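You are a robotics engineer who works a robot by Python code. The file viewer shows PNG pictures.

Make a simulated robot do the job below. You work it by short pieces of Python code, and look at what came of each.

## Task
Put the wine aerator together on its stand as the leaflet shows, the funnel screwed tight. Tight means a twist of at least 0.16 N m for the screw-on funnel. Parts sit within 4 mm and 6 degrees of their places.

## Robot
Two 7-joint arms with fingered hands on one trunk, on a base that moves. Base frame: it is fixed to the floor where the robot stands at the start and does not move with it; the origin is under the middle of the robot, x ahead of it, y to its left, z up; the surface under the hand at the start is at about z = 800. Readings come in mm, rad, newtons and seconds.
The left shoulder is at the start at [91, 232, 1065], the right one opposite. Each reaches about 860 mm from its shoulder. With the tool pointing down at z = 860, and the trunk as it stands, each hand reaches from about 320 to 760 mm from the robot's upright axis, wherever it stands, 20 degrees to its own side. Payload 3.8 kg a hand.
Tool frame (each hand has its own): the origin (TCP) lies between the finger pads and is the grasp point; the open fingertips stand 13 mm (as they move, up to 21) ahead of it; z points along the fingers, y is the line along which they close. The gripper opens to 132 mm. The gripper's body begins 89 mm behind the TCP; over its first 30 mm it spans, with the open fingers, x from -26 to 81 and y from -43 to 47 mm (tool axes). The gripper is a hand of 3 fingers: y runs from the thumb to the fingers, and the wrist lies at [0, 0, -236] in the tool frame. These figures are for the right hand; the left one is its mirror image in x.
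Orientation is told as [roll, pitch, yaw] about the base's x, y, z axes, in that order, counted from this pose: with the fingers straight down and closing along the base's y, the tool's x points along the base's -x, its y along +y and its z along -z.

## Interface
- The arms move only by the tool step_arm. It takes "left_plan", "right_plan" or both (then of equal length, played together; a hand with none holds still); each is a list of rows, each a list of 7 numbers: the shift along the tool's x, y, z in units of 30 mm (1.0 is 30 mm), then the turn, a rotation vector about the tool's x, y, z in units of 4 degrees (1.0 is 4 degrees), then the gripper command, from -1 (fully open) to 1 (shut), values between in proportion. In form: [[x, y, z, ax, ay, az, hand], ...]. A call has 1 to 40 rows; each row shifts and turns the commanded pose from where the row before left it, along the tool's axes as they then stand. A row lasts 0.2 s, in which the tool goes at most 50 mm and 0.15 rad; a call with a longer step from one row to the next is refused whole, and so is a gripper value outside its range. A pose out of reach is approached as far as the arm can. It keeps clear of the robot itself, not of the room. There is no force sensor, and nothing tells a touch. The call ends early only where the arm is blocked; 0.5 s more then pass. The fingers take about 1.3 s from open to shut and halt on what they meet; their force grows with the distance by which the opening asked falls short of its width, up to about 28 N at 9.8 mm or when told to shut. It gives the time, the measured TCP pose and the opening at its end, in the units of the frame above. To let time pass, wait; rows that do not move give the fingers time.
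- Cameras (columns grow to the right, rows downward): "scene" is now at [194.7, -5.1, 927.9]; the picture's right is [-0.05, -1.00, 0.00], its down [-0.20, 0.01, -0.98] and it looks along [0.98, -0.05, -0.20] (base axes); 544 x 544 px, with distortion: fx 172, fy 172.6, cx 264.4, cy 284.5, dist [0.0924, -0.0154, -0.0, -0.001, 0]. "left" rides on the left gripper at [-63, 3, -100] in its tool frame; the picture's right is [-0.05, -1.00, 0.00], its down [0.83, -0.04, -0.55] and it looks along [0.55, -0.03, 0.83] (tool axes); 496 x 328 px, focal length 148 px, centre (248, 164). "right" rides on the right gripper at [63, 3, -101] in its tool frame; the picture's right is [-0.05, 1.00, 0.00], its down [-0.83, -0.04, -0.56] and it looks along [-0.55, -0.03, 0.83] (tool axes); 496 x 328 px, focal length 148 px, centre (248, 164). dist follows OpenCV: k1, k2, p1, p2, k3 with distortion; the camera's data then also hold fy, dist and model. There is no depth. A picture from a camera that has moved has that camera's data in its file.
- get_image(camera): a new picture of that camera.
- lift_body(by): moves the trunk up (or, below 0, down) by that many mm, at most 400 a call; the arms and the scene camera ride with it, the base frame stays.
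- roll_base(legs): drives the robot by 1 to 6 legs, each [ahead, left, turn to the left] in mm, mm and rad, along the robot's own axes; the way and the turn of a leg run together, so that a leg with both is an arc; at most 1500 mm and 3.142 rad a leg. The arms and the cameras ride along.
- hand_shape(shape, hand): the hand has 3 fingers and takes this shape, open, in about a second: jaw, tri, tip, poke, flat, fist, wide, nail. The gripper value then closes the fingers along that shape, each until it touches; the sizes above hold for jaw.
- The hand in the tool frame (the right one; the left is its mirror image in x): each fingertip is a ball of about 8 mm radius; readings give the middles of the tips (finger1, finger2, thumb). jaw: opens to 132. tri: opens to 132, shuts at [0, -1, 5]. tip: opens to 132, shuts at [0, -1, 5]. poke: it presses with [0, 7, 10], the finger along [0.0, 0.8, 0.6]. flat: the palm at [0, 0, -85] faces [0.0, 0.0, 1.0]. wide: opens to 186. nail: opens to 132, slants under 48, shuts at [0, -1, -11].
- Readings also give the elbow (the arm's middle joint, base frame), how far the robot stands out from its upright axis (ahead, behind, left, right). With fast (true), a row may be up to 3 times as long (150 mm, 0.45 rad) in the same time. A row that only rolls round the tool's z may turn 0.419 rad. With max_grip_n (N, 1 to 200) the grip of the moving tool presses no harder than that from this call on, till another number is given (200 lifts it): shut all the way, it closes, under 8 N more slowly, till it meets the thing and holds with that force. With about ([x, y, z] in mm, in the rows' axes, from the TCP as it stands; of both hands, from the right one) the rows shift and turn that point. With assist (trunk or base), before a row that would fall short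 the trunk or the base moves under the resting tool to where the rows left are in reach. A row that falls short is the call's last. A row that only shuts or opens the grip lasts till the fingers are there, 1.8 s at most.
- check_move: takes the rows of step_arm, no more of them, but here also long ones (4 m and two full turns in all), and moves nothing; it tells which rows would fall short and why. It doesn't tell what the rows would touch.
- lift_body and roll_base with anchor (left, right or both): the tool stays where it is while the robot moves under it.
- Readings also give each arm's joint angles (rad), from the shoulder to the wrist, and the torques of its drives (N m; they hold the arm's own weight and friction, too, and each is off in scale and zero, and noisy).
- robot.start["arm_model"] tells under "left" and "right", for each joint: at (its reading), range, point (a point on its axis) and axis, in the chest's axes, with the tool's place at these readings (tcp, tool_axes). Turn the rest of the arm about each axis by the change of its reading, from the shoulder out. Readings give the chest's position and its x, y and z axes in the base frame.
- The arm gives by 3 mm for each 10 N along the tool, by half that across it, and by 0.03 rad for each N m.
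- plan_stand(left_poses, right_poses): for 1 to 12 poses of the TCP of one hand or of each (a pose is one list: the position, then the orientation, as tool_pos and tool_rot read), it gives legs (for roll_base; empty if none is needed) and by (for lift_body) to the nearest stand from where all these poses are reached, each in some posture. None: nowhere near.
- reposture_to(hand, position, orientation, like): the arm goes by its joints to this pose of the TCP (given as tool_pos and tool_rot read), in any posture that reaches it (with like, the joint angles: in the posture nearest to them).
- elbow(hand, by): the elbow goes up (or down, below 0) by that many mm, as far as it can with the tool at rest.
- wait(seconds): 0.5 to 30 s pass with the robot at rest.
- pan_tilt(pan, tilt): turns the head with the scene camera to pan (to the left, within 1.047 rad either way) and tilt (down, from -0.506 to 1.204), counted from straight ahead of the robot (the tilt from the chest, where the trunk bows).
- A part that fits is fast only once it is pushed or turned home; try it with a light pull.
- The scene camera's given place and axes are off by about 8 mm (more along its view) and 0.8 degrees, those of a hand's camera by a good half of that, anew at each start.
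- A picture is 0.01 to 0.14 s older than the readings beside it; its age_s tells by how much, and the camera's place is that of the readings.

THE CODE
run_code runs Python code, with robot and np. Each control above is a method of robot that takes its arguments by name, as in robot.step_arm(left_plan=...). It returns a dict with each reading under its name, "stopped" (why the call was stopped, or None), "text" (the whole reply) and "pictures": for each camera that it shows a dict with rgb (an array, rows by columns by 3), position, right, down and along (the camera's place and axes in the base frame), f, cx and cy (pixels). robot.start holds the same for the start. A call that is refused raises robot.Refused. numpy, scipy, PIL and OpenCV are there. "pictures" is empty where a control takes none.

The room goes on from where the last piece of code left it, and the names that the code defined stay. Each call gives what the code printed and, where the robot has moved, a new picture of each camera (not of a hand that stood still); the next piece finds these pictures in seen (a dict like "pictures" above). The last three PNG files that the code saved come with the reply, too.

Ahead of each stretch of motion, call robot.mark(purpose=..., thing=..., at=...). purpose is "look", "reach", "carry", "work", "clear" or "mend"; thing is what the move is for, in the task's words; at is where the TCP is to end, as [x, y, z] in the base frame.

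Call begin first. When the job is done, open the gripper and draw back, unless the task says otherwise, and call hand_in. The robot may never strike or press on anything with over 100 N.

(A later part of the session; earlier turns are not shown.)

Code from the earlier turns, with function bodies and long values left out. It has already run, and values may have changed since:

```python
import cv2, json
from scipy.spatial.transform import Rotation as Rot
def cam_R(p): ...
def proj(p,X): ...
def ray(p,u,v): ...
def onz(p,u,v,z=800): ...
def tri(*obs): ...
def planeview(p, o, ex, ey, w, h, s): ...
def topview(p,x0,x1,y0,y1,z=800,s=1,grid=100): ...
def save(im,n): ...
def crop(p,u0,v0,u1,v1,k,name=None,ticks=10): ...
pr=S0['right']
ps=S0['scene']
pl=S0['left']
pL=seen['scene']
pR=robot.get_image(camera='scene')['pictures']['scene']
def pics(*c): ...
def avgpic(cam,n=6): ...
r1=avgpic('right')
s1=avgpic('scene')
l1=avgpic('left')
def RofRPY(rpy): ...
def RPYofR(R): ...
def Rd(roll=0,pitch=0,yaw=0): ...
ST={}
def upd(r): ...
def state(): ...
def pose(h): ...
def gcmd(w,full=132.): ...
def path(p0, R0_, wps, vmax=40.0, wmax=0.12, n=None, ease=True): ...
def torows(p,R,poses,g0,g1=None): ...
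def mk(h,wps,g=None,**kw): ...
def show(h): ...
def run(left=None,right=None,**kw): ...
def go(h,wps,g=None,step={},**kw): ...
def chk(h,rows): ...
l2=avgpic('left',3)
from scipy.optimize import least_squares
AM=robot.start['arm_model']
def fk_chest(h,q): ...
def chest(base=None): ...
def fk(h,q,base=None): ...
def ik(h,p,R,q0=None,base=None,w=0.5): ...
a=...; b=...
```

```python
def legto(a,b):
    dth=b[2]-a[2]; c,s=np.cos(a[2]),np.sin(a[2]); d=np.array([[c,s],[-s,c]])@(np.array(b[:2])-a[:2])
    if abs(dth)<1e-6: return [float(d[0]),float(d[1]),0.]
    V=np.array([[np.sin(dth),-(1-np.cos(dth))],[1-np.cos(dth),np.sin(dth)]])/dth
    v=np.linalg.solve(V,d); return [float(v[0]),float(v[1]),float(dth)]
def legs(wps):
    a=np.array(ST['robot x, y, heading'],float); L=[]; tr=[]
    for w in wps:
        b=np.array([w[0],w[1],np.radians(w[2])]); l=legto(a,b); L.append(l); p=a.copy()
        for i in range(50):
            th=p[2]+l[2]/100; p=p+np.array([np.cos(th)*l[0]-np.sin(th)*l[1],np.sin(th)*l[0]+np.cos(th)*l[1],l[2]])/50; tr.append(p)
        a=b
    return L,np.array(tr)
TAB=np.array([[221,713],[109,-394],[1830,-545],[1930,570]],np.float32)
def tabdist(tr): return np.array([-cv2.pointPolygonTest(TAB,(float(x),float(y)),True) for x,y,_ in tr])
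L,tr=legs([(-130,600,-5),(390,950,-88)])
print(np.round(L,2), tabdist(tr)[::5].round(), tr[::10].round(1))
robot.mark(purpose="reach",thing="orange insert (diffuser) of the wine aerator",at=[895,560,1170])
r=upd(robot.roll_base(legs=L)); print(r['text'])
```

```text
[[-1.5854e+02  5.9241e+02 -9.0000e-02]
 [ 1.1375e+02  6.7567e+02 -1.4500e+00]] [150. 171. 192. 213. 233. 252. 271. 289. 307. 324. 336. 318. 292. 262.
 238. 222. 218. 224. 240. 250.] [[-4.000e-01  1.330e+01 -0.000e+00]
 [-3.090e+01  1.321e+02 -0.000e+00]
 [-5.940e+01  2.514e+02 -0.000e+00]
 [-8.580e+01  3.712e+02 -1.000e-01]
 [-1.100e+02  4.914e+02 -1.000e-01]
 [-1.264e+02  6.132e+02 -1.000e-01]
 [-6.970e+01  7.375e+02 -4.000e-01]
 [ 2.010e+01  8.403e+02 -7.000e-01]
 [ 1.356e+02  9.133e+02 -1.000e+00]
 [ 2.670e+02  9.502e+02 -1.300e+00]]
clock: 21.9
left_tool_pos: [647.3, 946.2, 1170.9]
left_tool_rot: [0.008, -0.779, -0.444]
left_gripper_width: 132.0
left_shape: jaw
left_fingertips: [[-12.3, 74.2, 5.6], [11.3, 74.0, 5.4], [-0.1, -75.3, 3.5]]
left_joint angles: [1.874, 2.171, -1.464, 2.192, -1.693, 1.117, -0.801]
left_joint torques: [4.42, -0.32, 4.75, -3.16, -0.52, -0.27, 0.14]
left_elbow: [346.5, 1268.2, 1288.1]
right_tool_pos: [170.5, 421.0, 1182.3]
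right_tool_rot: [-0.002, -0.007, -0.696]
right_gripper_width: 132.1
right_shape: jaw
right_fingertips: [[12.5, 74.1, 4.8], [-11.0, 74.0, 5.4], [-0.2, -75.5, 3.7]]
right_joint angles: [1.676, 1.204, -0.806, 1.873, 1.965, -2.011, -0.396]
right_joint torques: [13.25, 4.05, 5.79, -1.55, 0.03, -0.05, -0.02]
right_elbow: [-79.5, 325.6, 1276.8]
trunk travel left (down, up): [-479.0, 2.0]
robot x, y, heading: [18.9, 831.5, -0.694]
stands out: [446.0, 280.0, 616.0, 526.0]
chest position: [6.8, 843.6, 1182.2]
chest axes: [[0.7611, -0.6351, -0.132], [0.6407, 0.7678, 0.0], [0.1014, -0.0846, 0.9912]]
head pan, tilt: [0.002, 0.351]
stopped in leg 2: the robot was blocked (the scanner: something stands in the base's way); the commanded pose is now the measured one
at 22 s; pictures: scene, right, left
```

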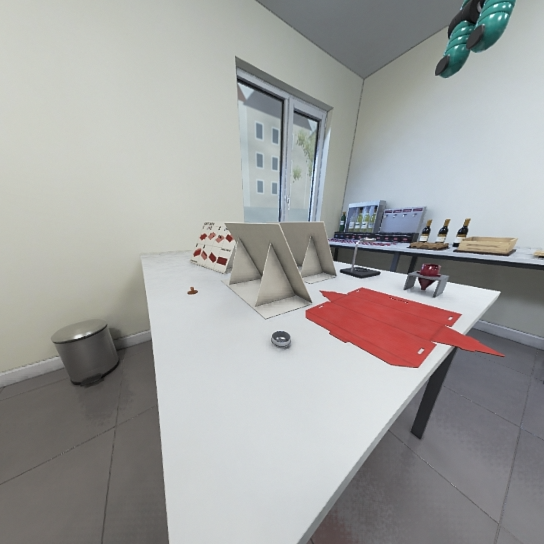

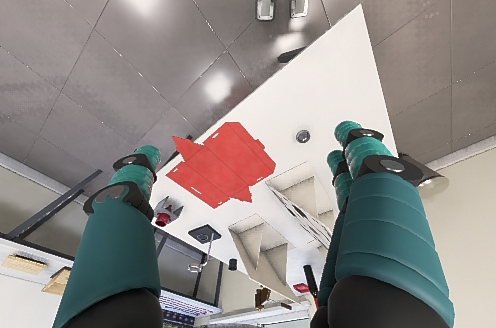

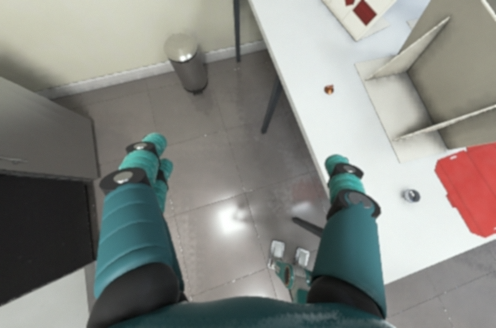

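```python
s3,r3,l3=avgpic('scene',3),avgpic('right',3),avgpic('left',3)
print('legs',onz(l3,294,218,0).round(),onz(l3,263,132,0).round(),onz(l3,238,60,0).round(),onz(r3,281,59,0).round(),onz(s3,417,436,0).round())
print('feet',onz(r3,265,20,0).round(),onz(r3,299,17,0).round())
print('corner',onz(r3,361,4).round(),onz(s3,500,292).round())
print('insert',tri((l3,329,90),(l2,272.8,72),(s3,192.5,291.5)))
a=crop(l3,314,75,344,105,22); b=crop(s3,178,277,208,307,22); save(np.hstack([a,b]),'c1.png')
a=crop(l3,396,181,426,211,22); b=crop(s3,266,325,296,355,22); c=crop(r3,288,121,318,151,22); save(np.hstack([a,b,c]),'c2.png')
```

```text
legs [264. 651.   0.] [1059.  580.    0.] [1867.  499.    0.] [258. 655.   0.] [ 170. -331.    0.]
feet [ 25. 699.   0.] [159. 864.   0.]
corner [214. 730. 800.] [ 120. -430.  800.]
insert (array([845.45517437, 513.45792491, 809.02507868]), [array([ 2.3, -1.6]), array([-0.4, -1.1]), array([-0.5,  2.2])])
at 22 s; pictures: c1.png, c2.png
```

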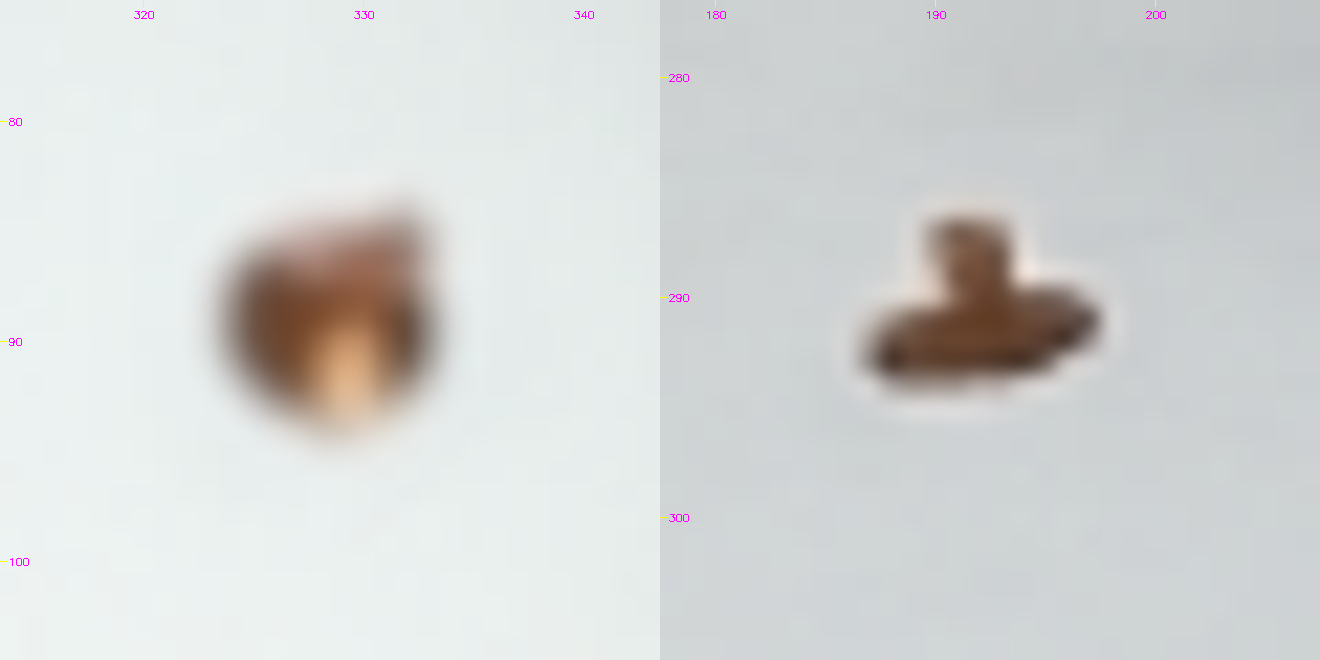

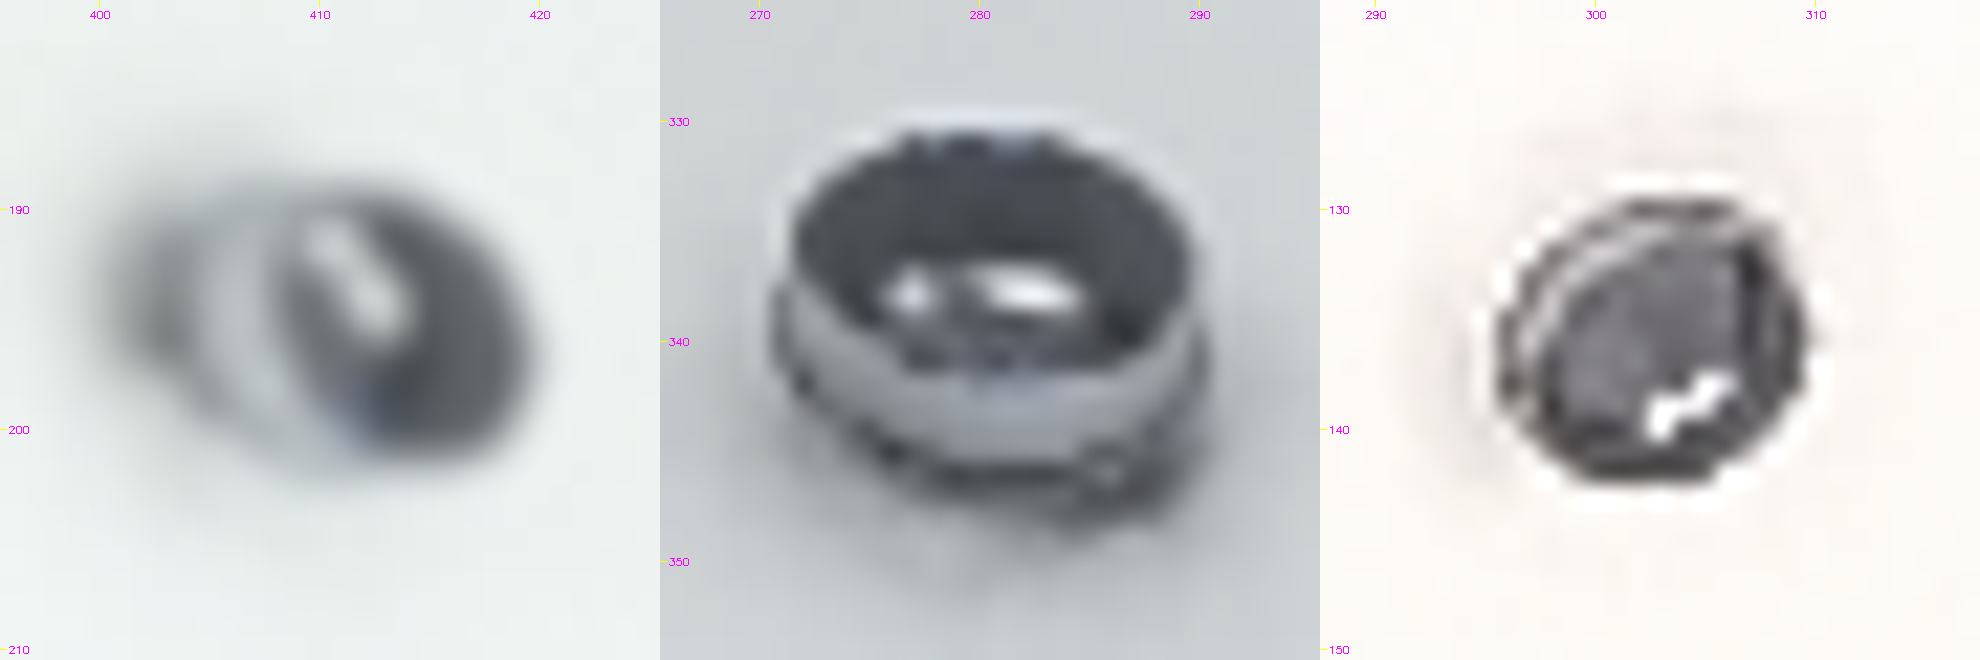

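```python
LEGS=np.array([[262,653],[170,-331],[1059,580],[967,-405]])
def legdist(tr): return np.linalg.norm(tr[:,None,:2]-LEGS[None],axis=2).min(1)
L,tr=legs([(120,1000,-60),(450,965,-88)])
print(np.round(L,2), legdist(tr)[::5].round())
assert legdist(tr)[15:].min()>305
r=upd(robot.roll_base(legs=L)); print(r['text'])
```

```text
[[-64.04 186.86  -0.35]
 [125.85 310.65  -0.49]] [303. 308. 314. 321. 328. 335. 343. 351. 359. 368. 373. 366. 360. 355.
 352. 350. 350. 352. 355. 360.]
clock: 27.6
left_tool_pos: [944.5, 576.1, 1171.3]
left_tool_rot: [0.009, -0.776, -1.285]
left_gripper_width: 132.0
left_shape: jaw
left_fingertips: [[-12.3, 74.2, 5.6], [11.3, 74.0, 5.4], [-0.1, -75.3, 3.5]]
left_joint angles: [1.874, 2.171, -1.464, 2.192, -1.693, 1.117, -0.801]
left_joint torques: [4.31, -0.08, 4.85, -2.9, -0.55, -0.27, 0.15]
left_elbow: [981.8, 1017.2, 1286.9]
right_tool_pos: [234.5, 580.3, 1181.2]
right_tool_rot: [-0.001, -0.006, -1.536]
right_gripper_width: 132.1
right_shape: jaw
right_fingertips: [[12.5, 74.1, 4.8], [-11.0, 74.0, 5.4], [-0.2, -75.5, 3.7]]
right_joint angles: [1.676, 1.204, -0.806, 1.873, 1.965, -2.011, -0.396]
right_joint torques: [12.89, 3.84, 5.76, -1.4, -0.01, -0.03, -0.01]
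right_elbow: [0.8, 698.1, 1279.9]
trunk travel left (down, up): [-479.0, 2.0]
robot x, y, heading: [442.4, 968.6, -1.528]
stands out: [446.0, 280.0, 616.0, 526.0]
chest position: [441.7, 985.1, 1181.5]
chest axes: [[0.0355, -0.9906, -0.1318], [0.9994, 0.0358, 0.0002], [0.0046, -0.1317, 0.9913]]
head pan, tilt: [0.002, 0.351]
at 28 s; pictures: scene, right, left
```

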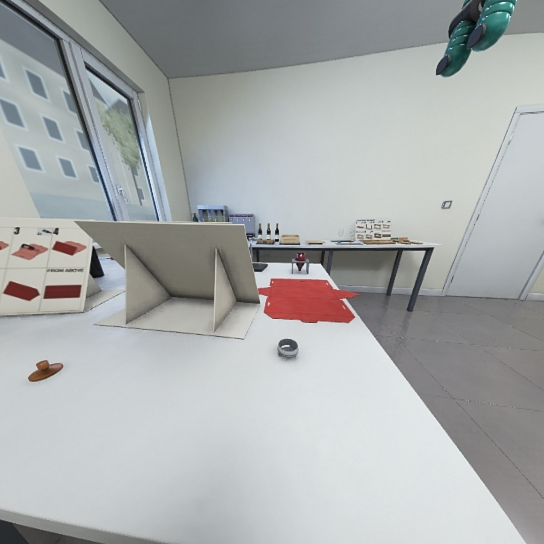

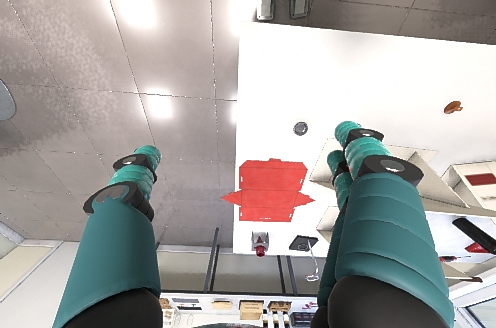

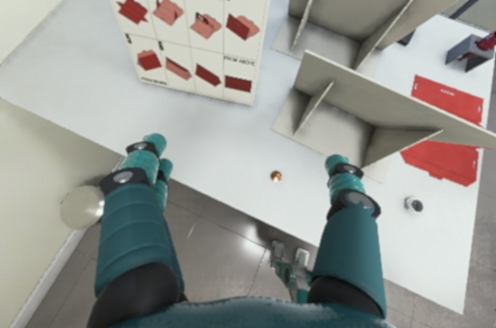

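```python
s4,r4,l4=avgpic('scene',4),avgpic('right',4),avgpic('left',4)
a=crop(s4,22,350,70,390,16); b=crop(r4,434,88,474,128,16); c=crop(l4,256,156,296,196,16); save(np.hstack([a,b,c]),'c1.png')
a=crop(s4,272,333,304,365,20); b=crop(r4,285,112,317,144,20); c=crop(l4,398,189,430,221,20); save(np.hstack([a,b,c]),'c2.png')
```

```text
at 28 s; pictures: c2.png
```

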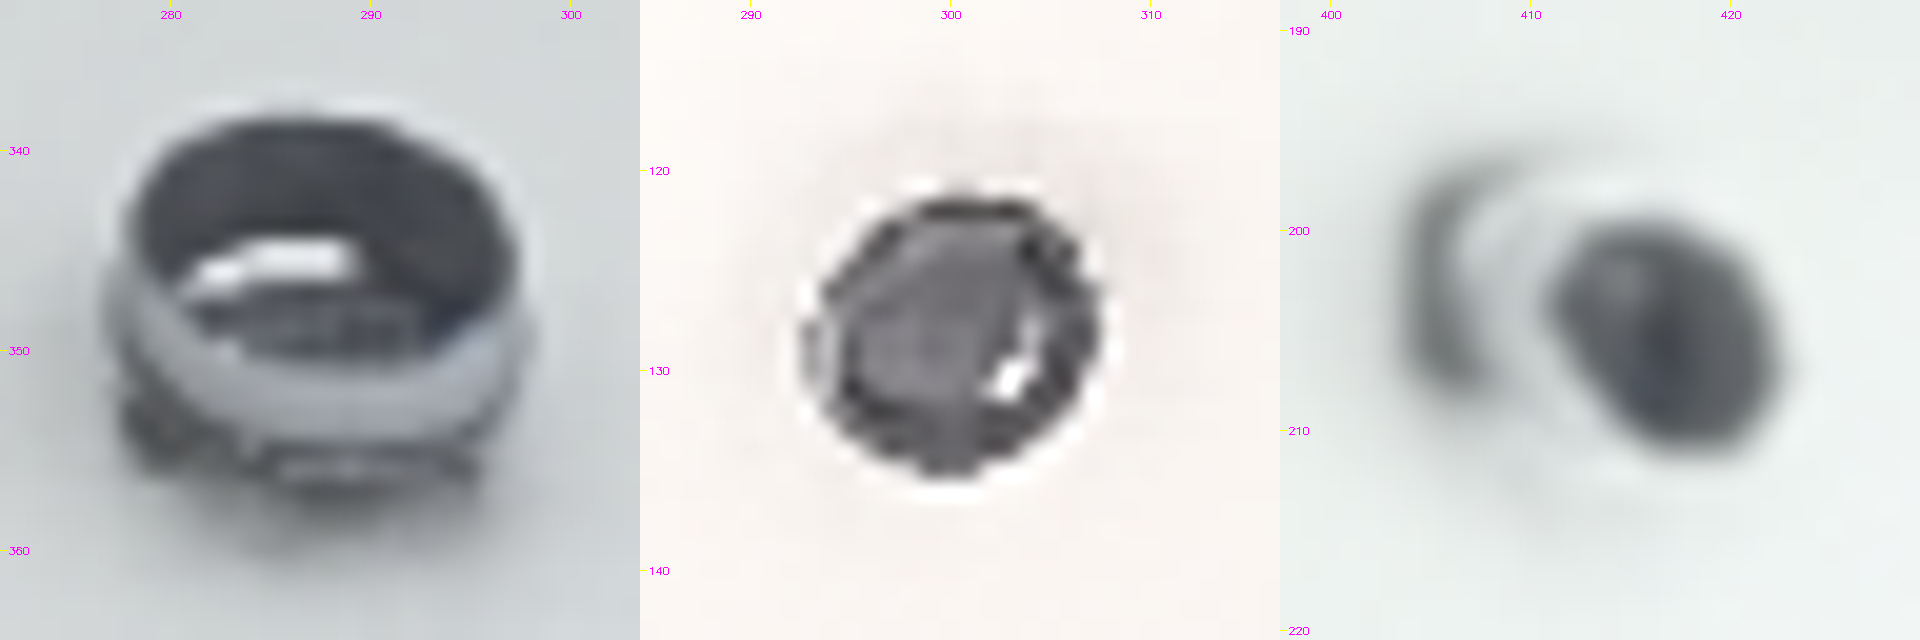

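View /workdir/runs/start0/c1.png

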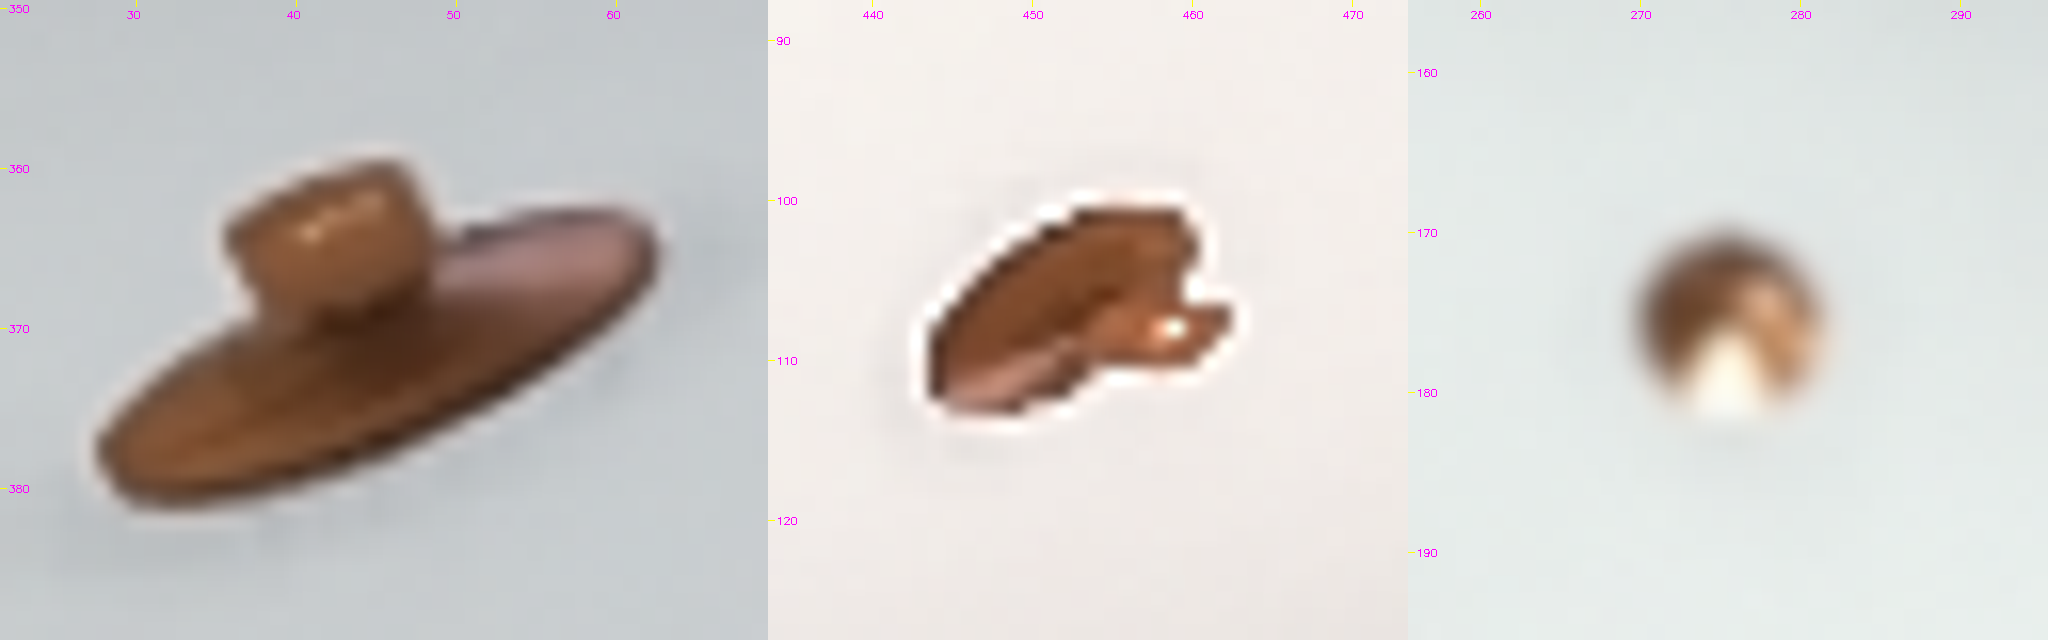

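```python
def sph_outline(p,C,r,n=40):
    d=np.array(C)-p['position']; L=np.linalg.norm(d); d/=L; a=np.cross(d,[0.3,0.5,0.81]); a/=np.linalg.norm(a); b=np.cross(d,a)
    t=np.linspace(0,2*np.pi,n); rr=r*np.sqrt(1-(r/L)**2); cc=np.array(C)-d*r*r/L
    return proj(p,cc+rr*(np.outer(np.cos(t),a)+np.outer(np.sin(t),b)))
def circ(C,r,n=72,R=np.eye(3)):
    t=np.linspace(0,2*np.pi,n); return np.array(C,float)+(np.stack([np.cos(t),np.sin(t),0*t],1)*r)@R.T
def overlay(p,box,k,curves,name=None,col=(0,255,0),ticks=10,gamma=1.0):
    u0,v0,u1,v1=box
    if gamma!=1: p=dict(p,rgb=(255*(p['rgb']/255.)**gamma).astype(np.uint8))
    im=crop(p,u0,v0,u1,v1,k,ticks=ticks)
    for c in curves:
        q=((np.array(c)-[u0,v0]+.5)*k*16).astype(np.int32)
        cv2.polylines(im,[q.reshape(-1,1,2)],False,col,1,cv2.LINE_AA,4)
    if name: save(im,name)
    return im
def tipsW(h):
    P,R=pose(h); return np.array(ST[h+'_fingertips'])@R.T+P
ims=[]
for h,p in(('right',r4),('left',l4)):
    cs=[sph_outline(p,c,8) for c in tipsW(h)]
    ims.append(np.hstack([overlay(p,(125,115,185,190),12,cs),overlay(p,(310,115,370,190),12,cs)]))
save(np.vstack(ims),'c1.png')
overlay(s4,(420,0,530,90),10,[sph_outline(s4,c,8) for c in tipsW('right')],'c2.png')
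```

```text
at 28 s; pictures: c1.png, c2.png
```

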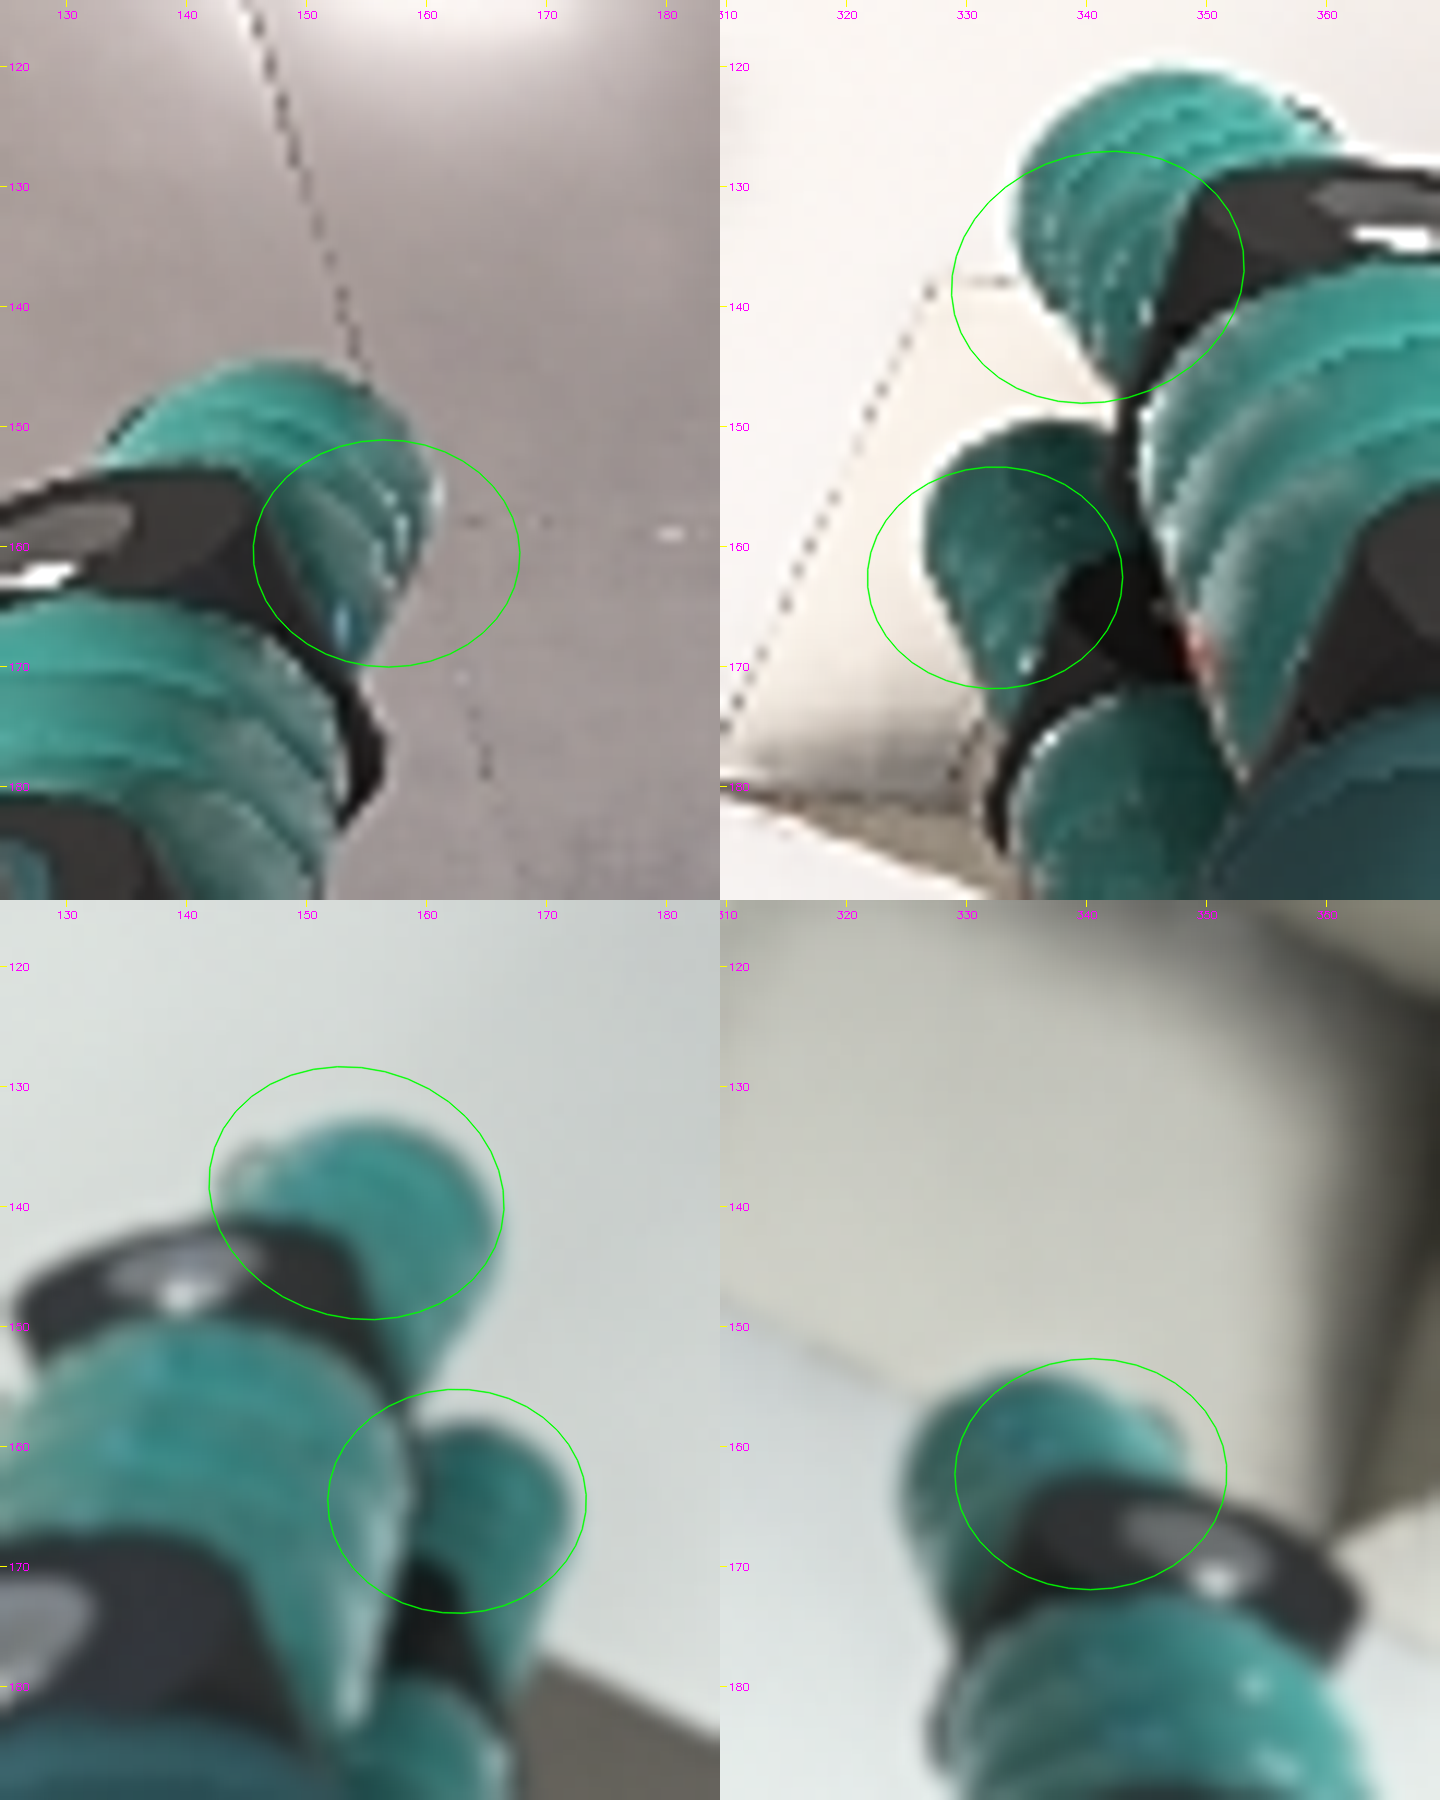

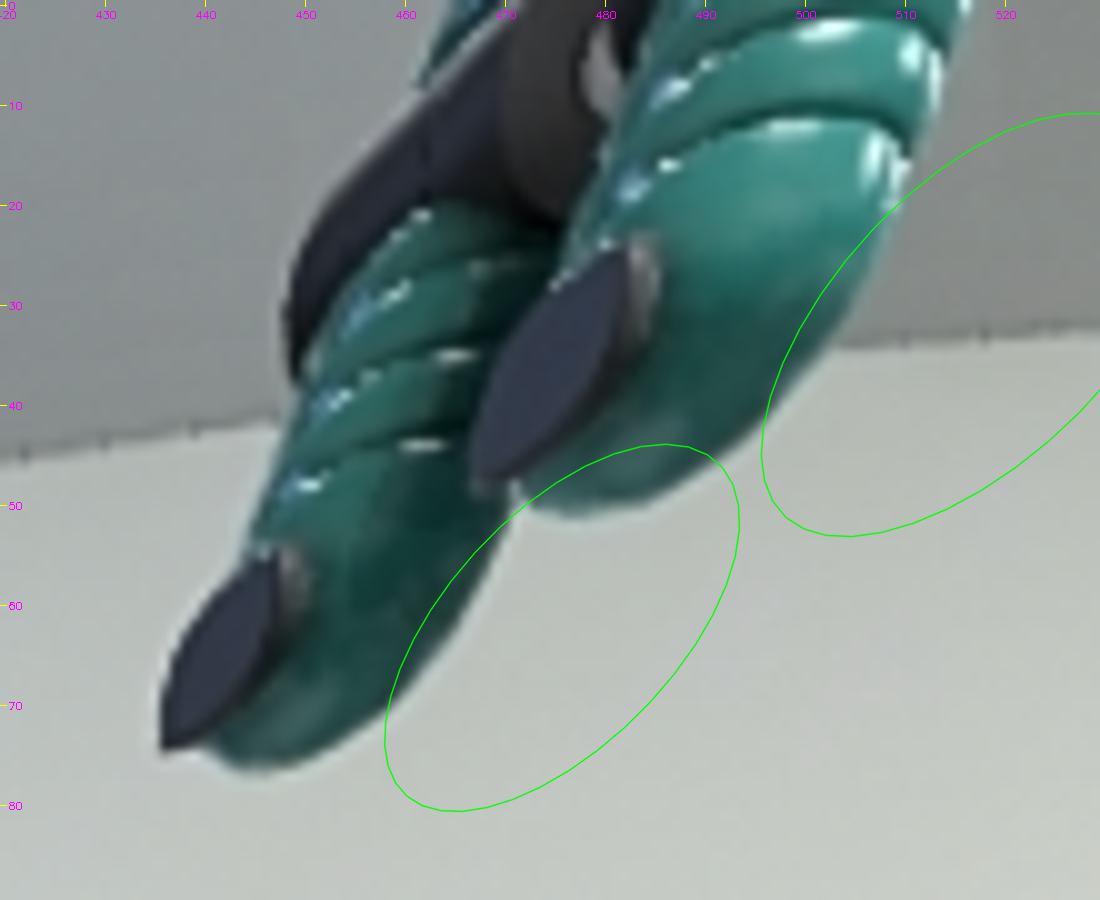

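```python
from scipy.ndimage import map_coordinates
CAL={c:np.zeros(6) for c in('scene','left','right')}
def cal(p,cam,d=None):
    d=CAL[cam] if d is None else d
    Rm=cam_R(p); u,_,vt=np.linalg.svd(Rm); Rm=u@vt
    Rn=Rot.from_rotvec(d[3:]/1000).as_matrix().T@Rm
    return dict(p,position=p['position']+d[:3]@Rm,right=Rn[0],down=Rn[1],along=Rn[2])
def shift(p,g):  # readings frame -> common frame
    Z=Rot.from_euler('z',g[2]/1000).as_matrix(); c=np.array([400,400,0.])
    return dict(p,position=Z@(p['position']-c)+c+[g[0],g[1],0],right=Z@p['right'],down=Z@p['down'],along=Z@p['along'])
def rays(p,uv): return np.array([ray(p,u,v) for u,v in uv])
def raysf(p,n): 
    d=n@cam_R(p); return d
def norm_uv(p,uv):
    q=dict(p,right=np.array([1.,0,0]),down=np.array([0,1.,0]),along=np.array([0,0,1.])); return rays(q,uv)
TR,TL=tipsW('right'),tipsW('left')
BALL=[('right',r4,TR[2],[(148.7,144.5),(155.3,146.6),(159.9,151.2),(161.2,155.3),(160.8,159.5),(142.8,145.5)]),
('right',r4,TR[0],[(347.4,120.2),(340.3,122),(335.8,126.6),(333.9,132.4),(334.9,136.6),(353.3,121.3)]),
('right',r4,TR[1],[(337,149.3),(331.2,151),(327.4,154.9),(326.3,159.5)]),
('left',l4,TL[0],[(155.8,132.4),(161.2,134.1),(164.9,138.3),(165.9,142.8),(150.3,133.7)]),
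('left',l4,TL[1],[(164.1,157.8),(169.1,159.9),(172,165.3)]),
('left',l4,TL[2],[(335.3,153.5),(329.5,155.2),(325.5,159.5),(324.3,164.5),(341.2,154.3)]),
('scene',s4,TR[0],[(477.5,51.2),(487.5,48.5),(496.5,41.5)]),
('scene',s4,TR[1],[(446,76.5),(454.5,73),(461.5,67)])]
BALL=[(c,p,X,norm_uv(p,uv)) for c,p,X,uv in BALL]
def ballres(q,X,n,r=8):
    d=raysf(q,n); v=X-q['position']; return np.linalg.norm(np.cross(d,v),axis=1)-r
PICS=[('scene',s1,0),('scene',s3,1),('scene',s4,2),('scene',ps,0),('scene',pL,0),('scene',pR,0),('right',pr,0),('right',r1,0),('right',r3,1),('right',r4,2),('left',pl,0),('left',l1,0),('left',l2,0),('left',l3,1),('left',l4,2)]
ED=np.array([[440,-62,172,-48],[440,-62,446,45],[455,172,462,287],[462,287,435,318],[435,318,355,323],[300,327,228,331],[228,331,195,300],[195,298,186,182],[178,62,172,-48]],float)
def find_edges(q,ED,zs,W):
    f=q['rgb'].astype(float); red=(f[...,0]-f[...,1]); out=[]
    for j,e in enumerate(ED):
        a,b=e[:2],e[2:]; L=np.linalg.norm(b-a); t=(b-a)/L; n=np.array([-t[1],t[0]])
        if n@((a+b)/2-[315,135])<0: n=-n
        for s in np.linspace(.25,.75,max(2,int(L/45))):
            o=np.arange(-W,W+.1,.25); X=np.c_[a+t*s*L+o[:,None]*n,np.full(len(o),zs)]; uv=proj(q,X)
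            if uv.min()<2 or uv[:,0].max()>f.shape[1]-3 or uv[:,1].max()>f.shape[0]-3: continue
            v=map_coordinates(red,uv.T[::-1],order=1); g=map_coordinates(f[...,1],uv.T[::-1],order=1)
            if v[:len(v)//2].max()<70 or abs(v[-1])>20 or g[-1]<130: continue
            th=(np.percentile(v,85)+v[-1])/2; i=np.where(v>th)[0].max()
            if i>=len(v)-2: continue
            out.append((j,uv[i]+(uv[i+1]-uv[i])*(v[i]-th)/(v[i]-v[i+1])))
    return out
PTS={'sv':[(s4,287.3,344.6),(r4,300.6,128.6),(l4,416.6,205.4),(s3,280.6,336.2),(r3,303.3,136.4),(l3,413.6,195.6),(l2,253.6,189.6),(pL,182,279.7)],
     'dd':[(s4,45.2,372),(r4,451.8,106.8),(l4,275.5,175.6),(s3,192.0,291.7),(l3,328.3,89.6),(l2,272.8,72)],
     'knob':[(s4,41.3,362.2),(r4,459,108.2),(s3,191.5,287),(l3,331.7,85.6),(l2,274,67)],
     'leg':[(r3,281,59),(l3,294,218)]}
del PTS['leg']
meta={id(p):(c,g) for c,p,g in PICS}
x=np.r_[np.zeros(18),np.zeros(6),803,np.zeros(18),[402,452,822,845,512,803,845,512,822]]
def unpack(x):
    D={'scene':x[0:6],'left':x[6:12],'right':x[12:18]}; Gs=[np.zeros(3),x[18:21],x[21:24]]
    E=ED.copy()
    for j,e in enumerate(ED):
        t=(e[2:]-e[:2])/np.linalg.norm(e[2:]-e[:2]); n=np.array([-t[1],t[0]]); E[j,:2]+=n*x[25+2*j]; E[j,2:]+=n*x[26+2*j]
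    return D,Gs,x[24],E,x[43:].reshape(-1,3)
def res(x,OB,verbose=False):
    D,Gs,zs,E,P3=unpack(x); R=[]; Q={id(p):shift(cal(p,c,D[c]),Gs[g]) for c,p,g in PICS}
    for (c,p,g),ob in zip(PICS,OB):
        if ob is None: continue
        q=Q[id(p)]; js,n=ob; d=raysf(q,n); a=np.c_[E[js,:2],np.full(len(js),zs)]-q['position']; b=np.c_[E[js,2:],np.full(len(js),zs)]-q['position']
        N=np.cross(a,b); N/=np.linalg.norm(N,axis=1)[:,None]; rr=(N*d).sum(1)*p['f']/0.6; R.append(rr)
        if verbose: print(c,g,len(js),(rr.std()*0.6).round(2),end=' | ')
    for c,p,X,n in BALL:
        rr=ballres(cal(p,c,D[c]),X,n)/0.7; R.append(rr)
        if verbose: print('\nball',c,(rr*.7).round(1),end='')
    for (k,ob),X in zip(PTS.items(),P3):
        rr=np.concatenate([proj(Q[id(p)],X)-[u,v] for p,u,v in ob])/0.6; R.append(rr)
        if verbose: print('\n',k,X.round(1),(rr*.6).round(1),end='')
    R+= [x[0:3]/8,x[3:6]/12,x[6:9]/4,x[9:12]/7,x[12:15]/4,x[15:18]/7,x[18:24]/15,x[25:43]/30]
    return np.concatenate(R)
for W in(35,18,10):
    D,Gs,zs,E,P3=unpack(x); OB=[]
    for c,p,g in PICS:
        o=find_edges(shift(cal(p,c,D[c]),Gs[g]),E,zs,W if c!='left' else max(W,16))
        OB.append((np.array([j for j,_ in o]),norm_uv(p,[uv for _,uv in o])) if o else None)
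    x=least_squares(res,x,args=(OB,),loss='soft_l1').x
res(x,OB,True); D,Gs,zs,E,P3=unpack(x); print('\n',{k:v.round(1) for k,v in D.items()},np.round(Gs,1),zs)
xBA=x.copy()
```

```text
scene 0 11 0.2 | scene 1 16 0.2 | scene 2 16 0.07 | scene 0 11 0.08 | scene 0 14 0.16 | scene 0 7 0.14 | right 0 9 0.15 | right 0 14 0.24 | right 1 21 0.12 | right 2 21 0.13 | left 0 19 0.2 | left 0 21 0.24 | left 0 18 0.24 | left 1 10 0.08 | left 2 19 0.14 | 
ball right [1.4 1.  0.5 0.2 0.2 1.3]
ball right [-0.6 -0.  -0.   0.2  0.2 -0.9]
ball right [-0.6 -0.5 -0.3 -0.1]
ball left [-0.7 -0.1  0.1  0.2 -1.7]
ball left [-0.4 -0.2 -0.2]
ball left [ 0.9  0.5 -0.1 -0.2  1.4]
ball scene [-0.   0.5  0.6]
ball scene [-0.7 -0.3  0. ]
 sv [405.1 453.9 819. ] [ 0.2  0.2  0.6  0.1  0.2  0.2  0.4  0.1  0.3  0.4 -0.6 -0.2  0.4  0.2
 -0.1 -0.1]
 dd [856.4 507.9 801.6] [-0.4 -0.3 -0.8  0.1  0.2  0.5  0.1  0.  -0.3 -0.2  0.2  0. ]
 knob [854.  508.2 824. ] [-0.4 -0.1 -0.2  0.5 -0.1 -0.3  0.1  0.2 -0.   0.7]
 {'scene': array([ 8.7, 10.1, -8.9, -2.4, -5.7,  1.2]), 'left': array([ 2.3, -1. , -3.3,  3.4,  1.6,  0.5]), 'right': array([ 1.4,  2.6,  8.8, -4.2, -4.1,  1.6])} [[ 0.   0.   0. ]
 [ 3.4 -2.5 -2.8]
 [ 1.  -5.1 -0.3]] 801.7832591605319
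at 28 s; pictures: none, as the robot has not moved
```

```python
for c in CAL: CAL[c]=D[c].copy()
def getp(cam,n=3): return cal(avgpic(cam,n),cam)
S4,R4,L4=cal(s4,'scene'),cal(r4,'right'),cal(l4,'left')
print(tri((S4,45.2,372),(R4,451.8,106.8),(L4,275.5,175.6)), tri((S4,41.3,362.2),(R4,459,108.2)))
def rev(p,c,prof,R=np.eye(3)): return [proj(p,circ(np.array(c,float)+R@[0,0,z],r,R=R)) for r,z in prof]
prof=[(18,0),(18,2),(5.5,14),(5.5,24)]
c=[855,513,800]
save(np.vstack([np.hstack([overlay(S4,(22,350,70,390),16,rev(S4,c,prof)),overlay(R4,(434,88,474,128),16,rev(R4,c,prof))])]),'c1.png')
def vview(p,c,w=80,h=60,s=12,z0=-15):
    d=np.array(c,float)-p['position']; d/=np.linalg.norm(d); e=np.cross(d,[0,0,1]); e/=np.linalg.norm(e); dn=np.cross(d,e)
    return planeview(p,np.array(c)-e*w/2-dn*h/2,e,dn,w,h,s)
save(np.hstack([vview(S4,[855,513,810]),vview(R4,[855,513,810])]),'c2.png')
```

```text
(array([856.53385172, 512.70083808, 801.2088846 ]), [array([-0.6, -0.3]), array([-0.7,  0.3]), array([-0.1,  0.2])]) (array([849.2763724 , 515.47401474, 825.97897797]), [array([-0.2, -0.1]), array([-0.1,  0. ])])
at 28 s; pictures: c1.png, c2.png
```

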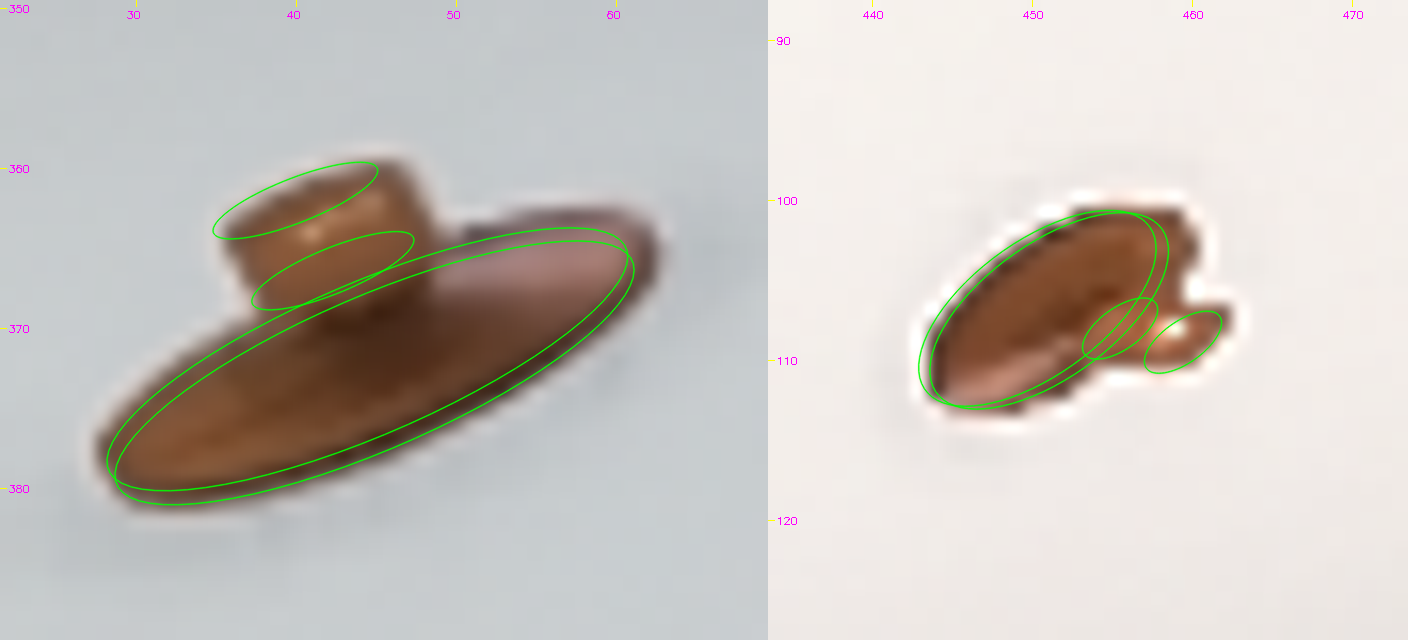

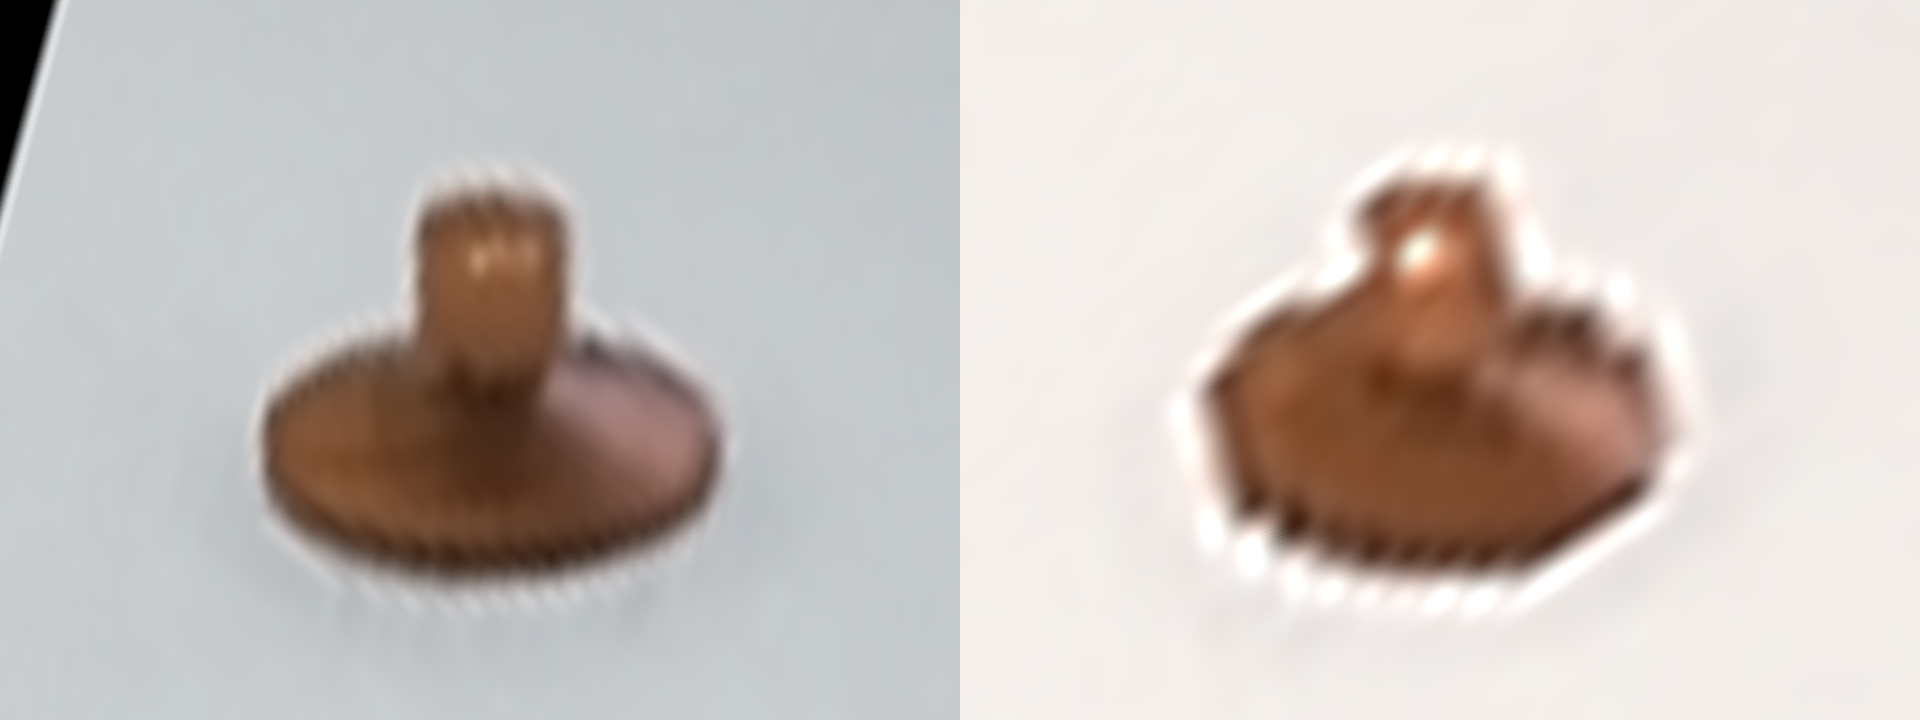

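```python
PS,PRs,S1,PR,R1,L1,L2=cal(ps,'scene'),cal(pR,'scene'),cal(s1,'scene'),cal(pr,'right'),cal(r1,'right'),cal(l1,'left'),cal(l2,'left')
print(tri((R1,259.5,36.3),(L1,342.5,139),(PRs,305.5,238.5)))
cb=[284,-196,800]
prof=[(26,118),(22,118),(26,80)]
a=overlay(PR,(235,0,300,70),10,rev(PR,cb,prof)); b=overlay(R1,(230,0,295,70),10,rev(R1,cb,prof),gamma=0.6)
c=overlay(PRs,(265,225,335,295),10,rev(PRs,cb,prof)); 
save(np.hstack([a,b,c]),'c1.png')
overlay(S1,(440,415,544,544),8,rev(S1,cb,prof),'c2.png',gamma=0.5)
```

```text
(array([ 284.9495746 , -190.30090742,  901.56342309]), [array([0.6, 1.9]), array([0.3, 1. ]), array([-0.2,  1.9])])
at 28 s; pictures: c1.png, c2.png
```

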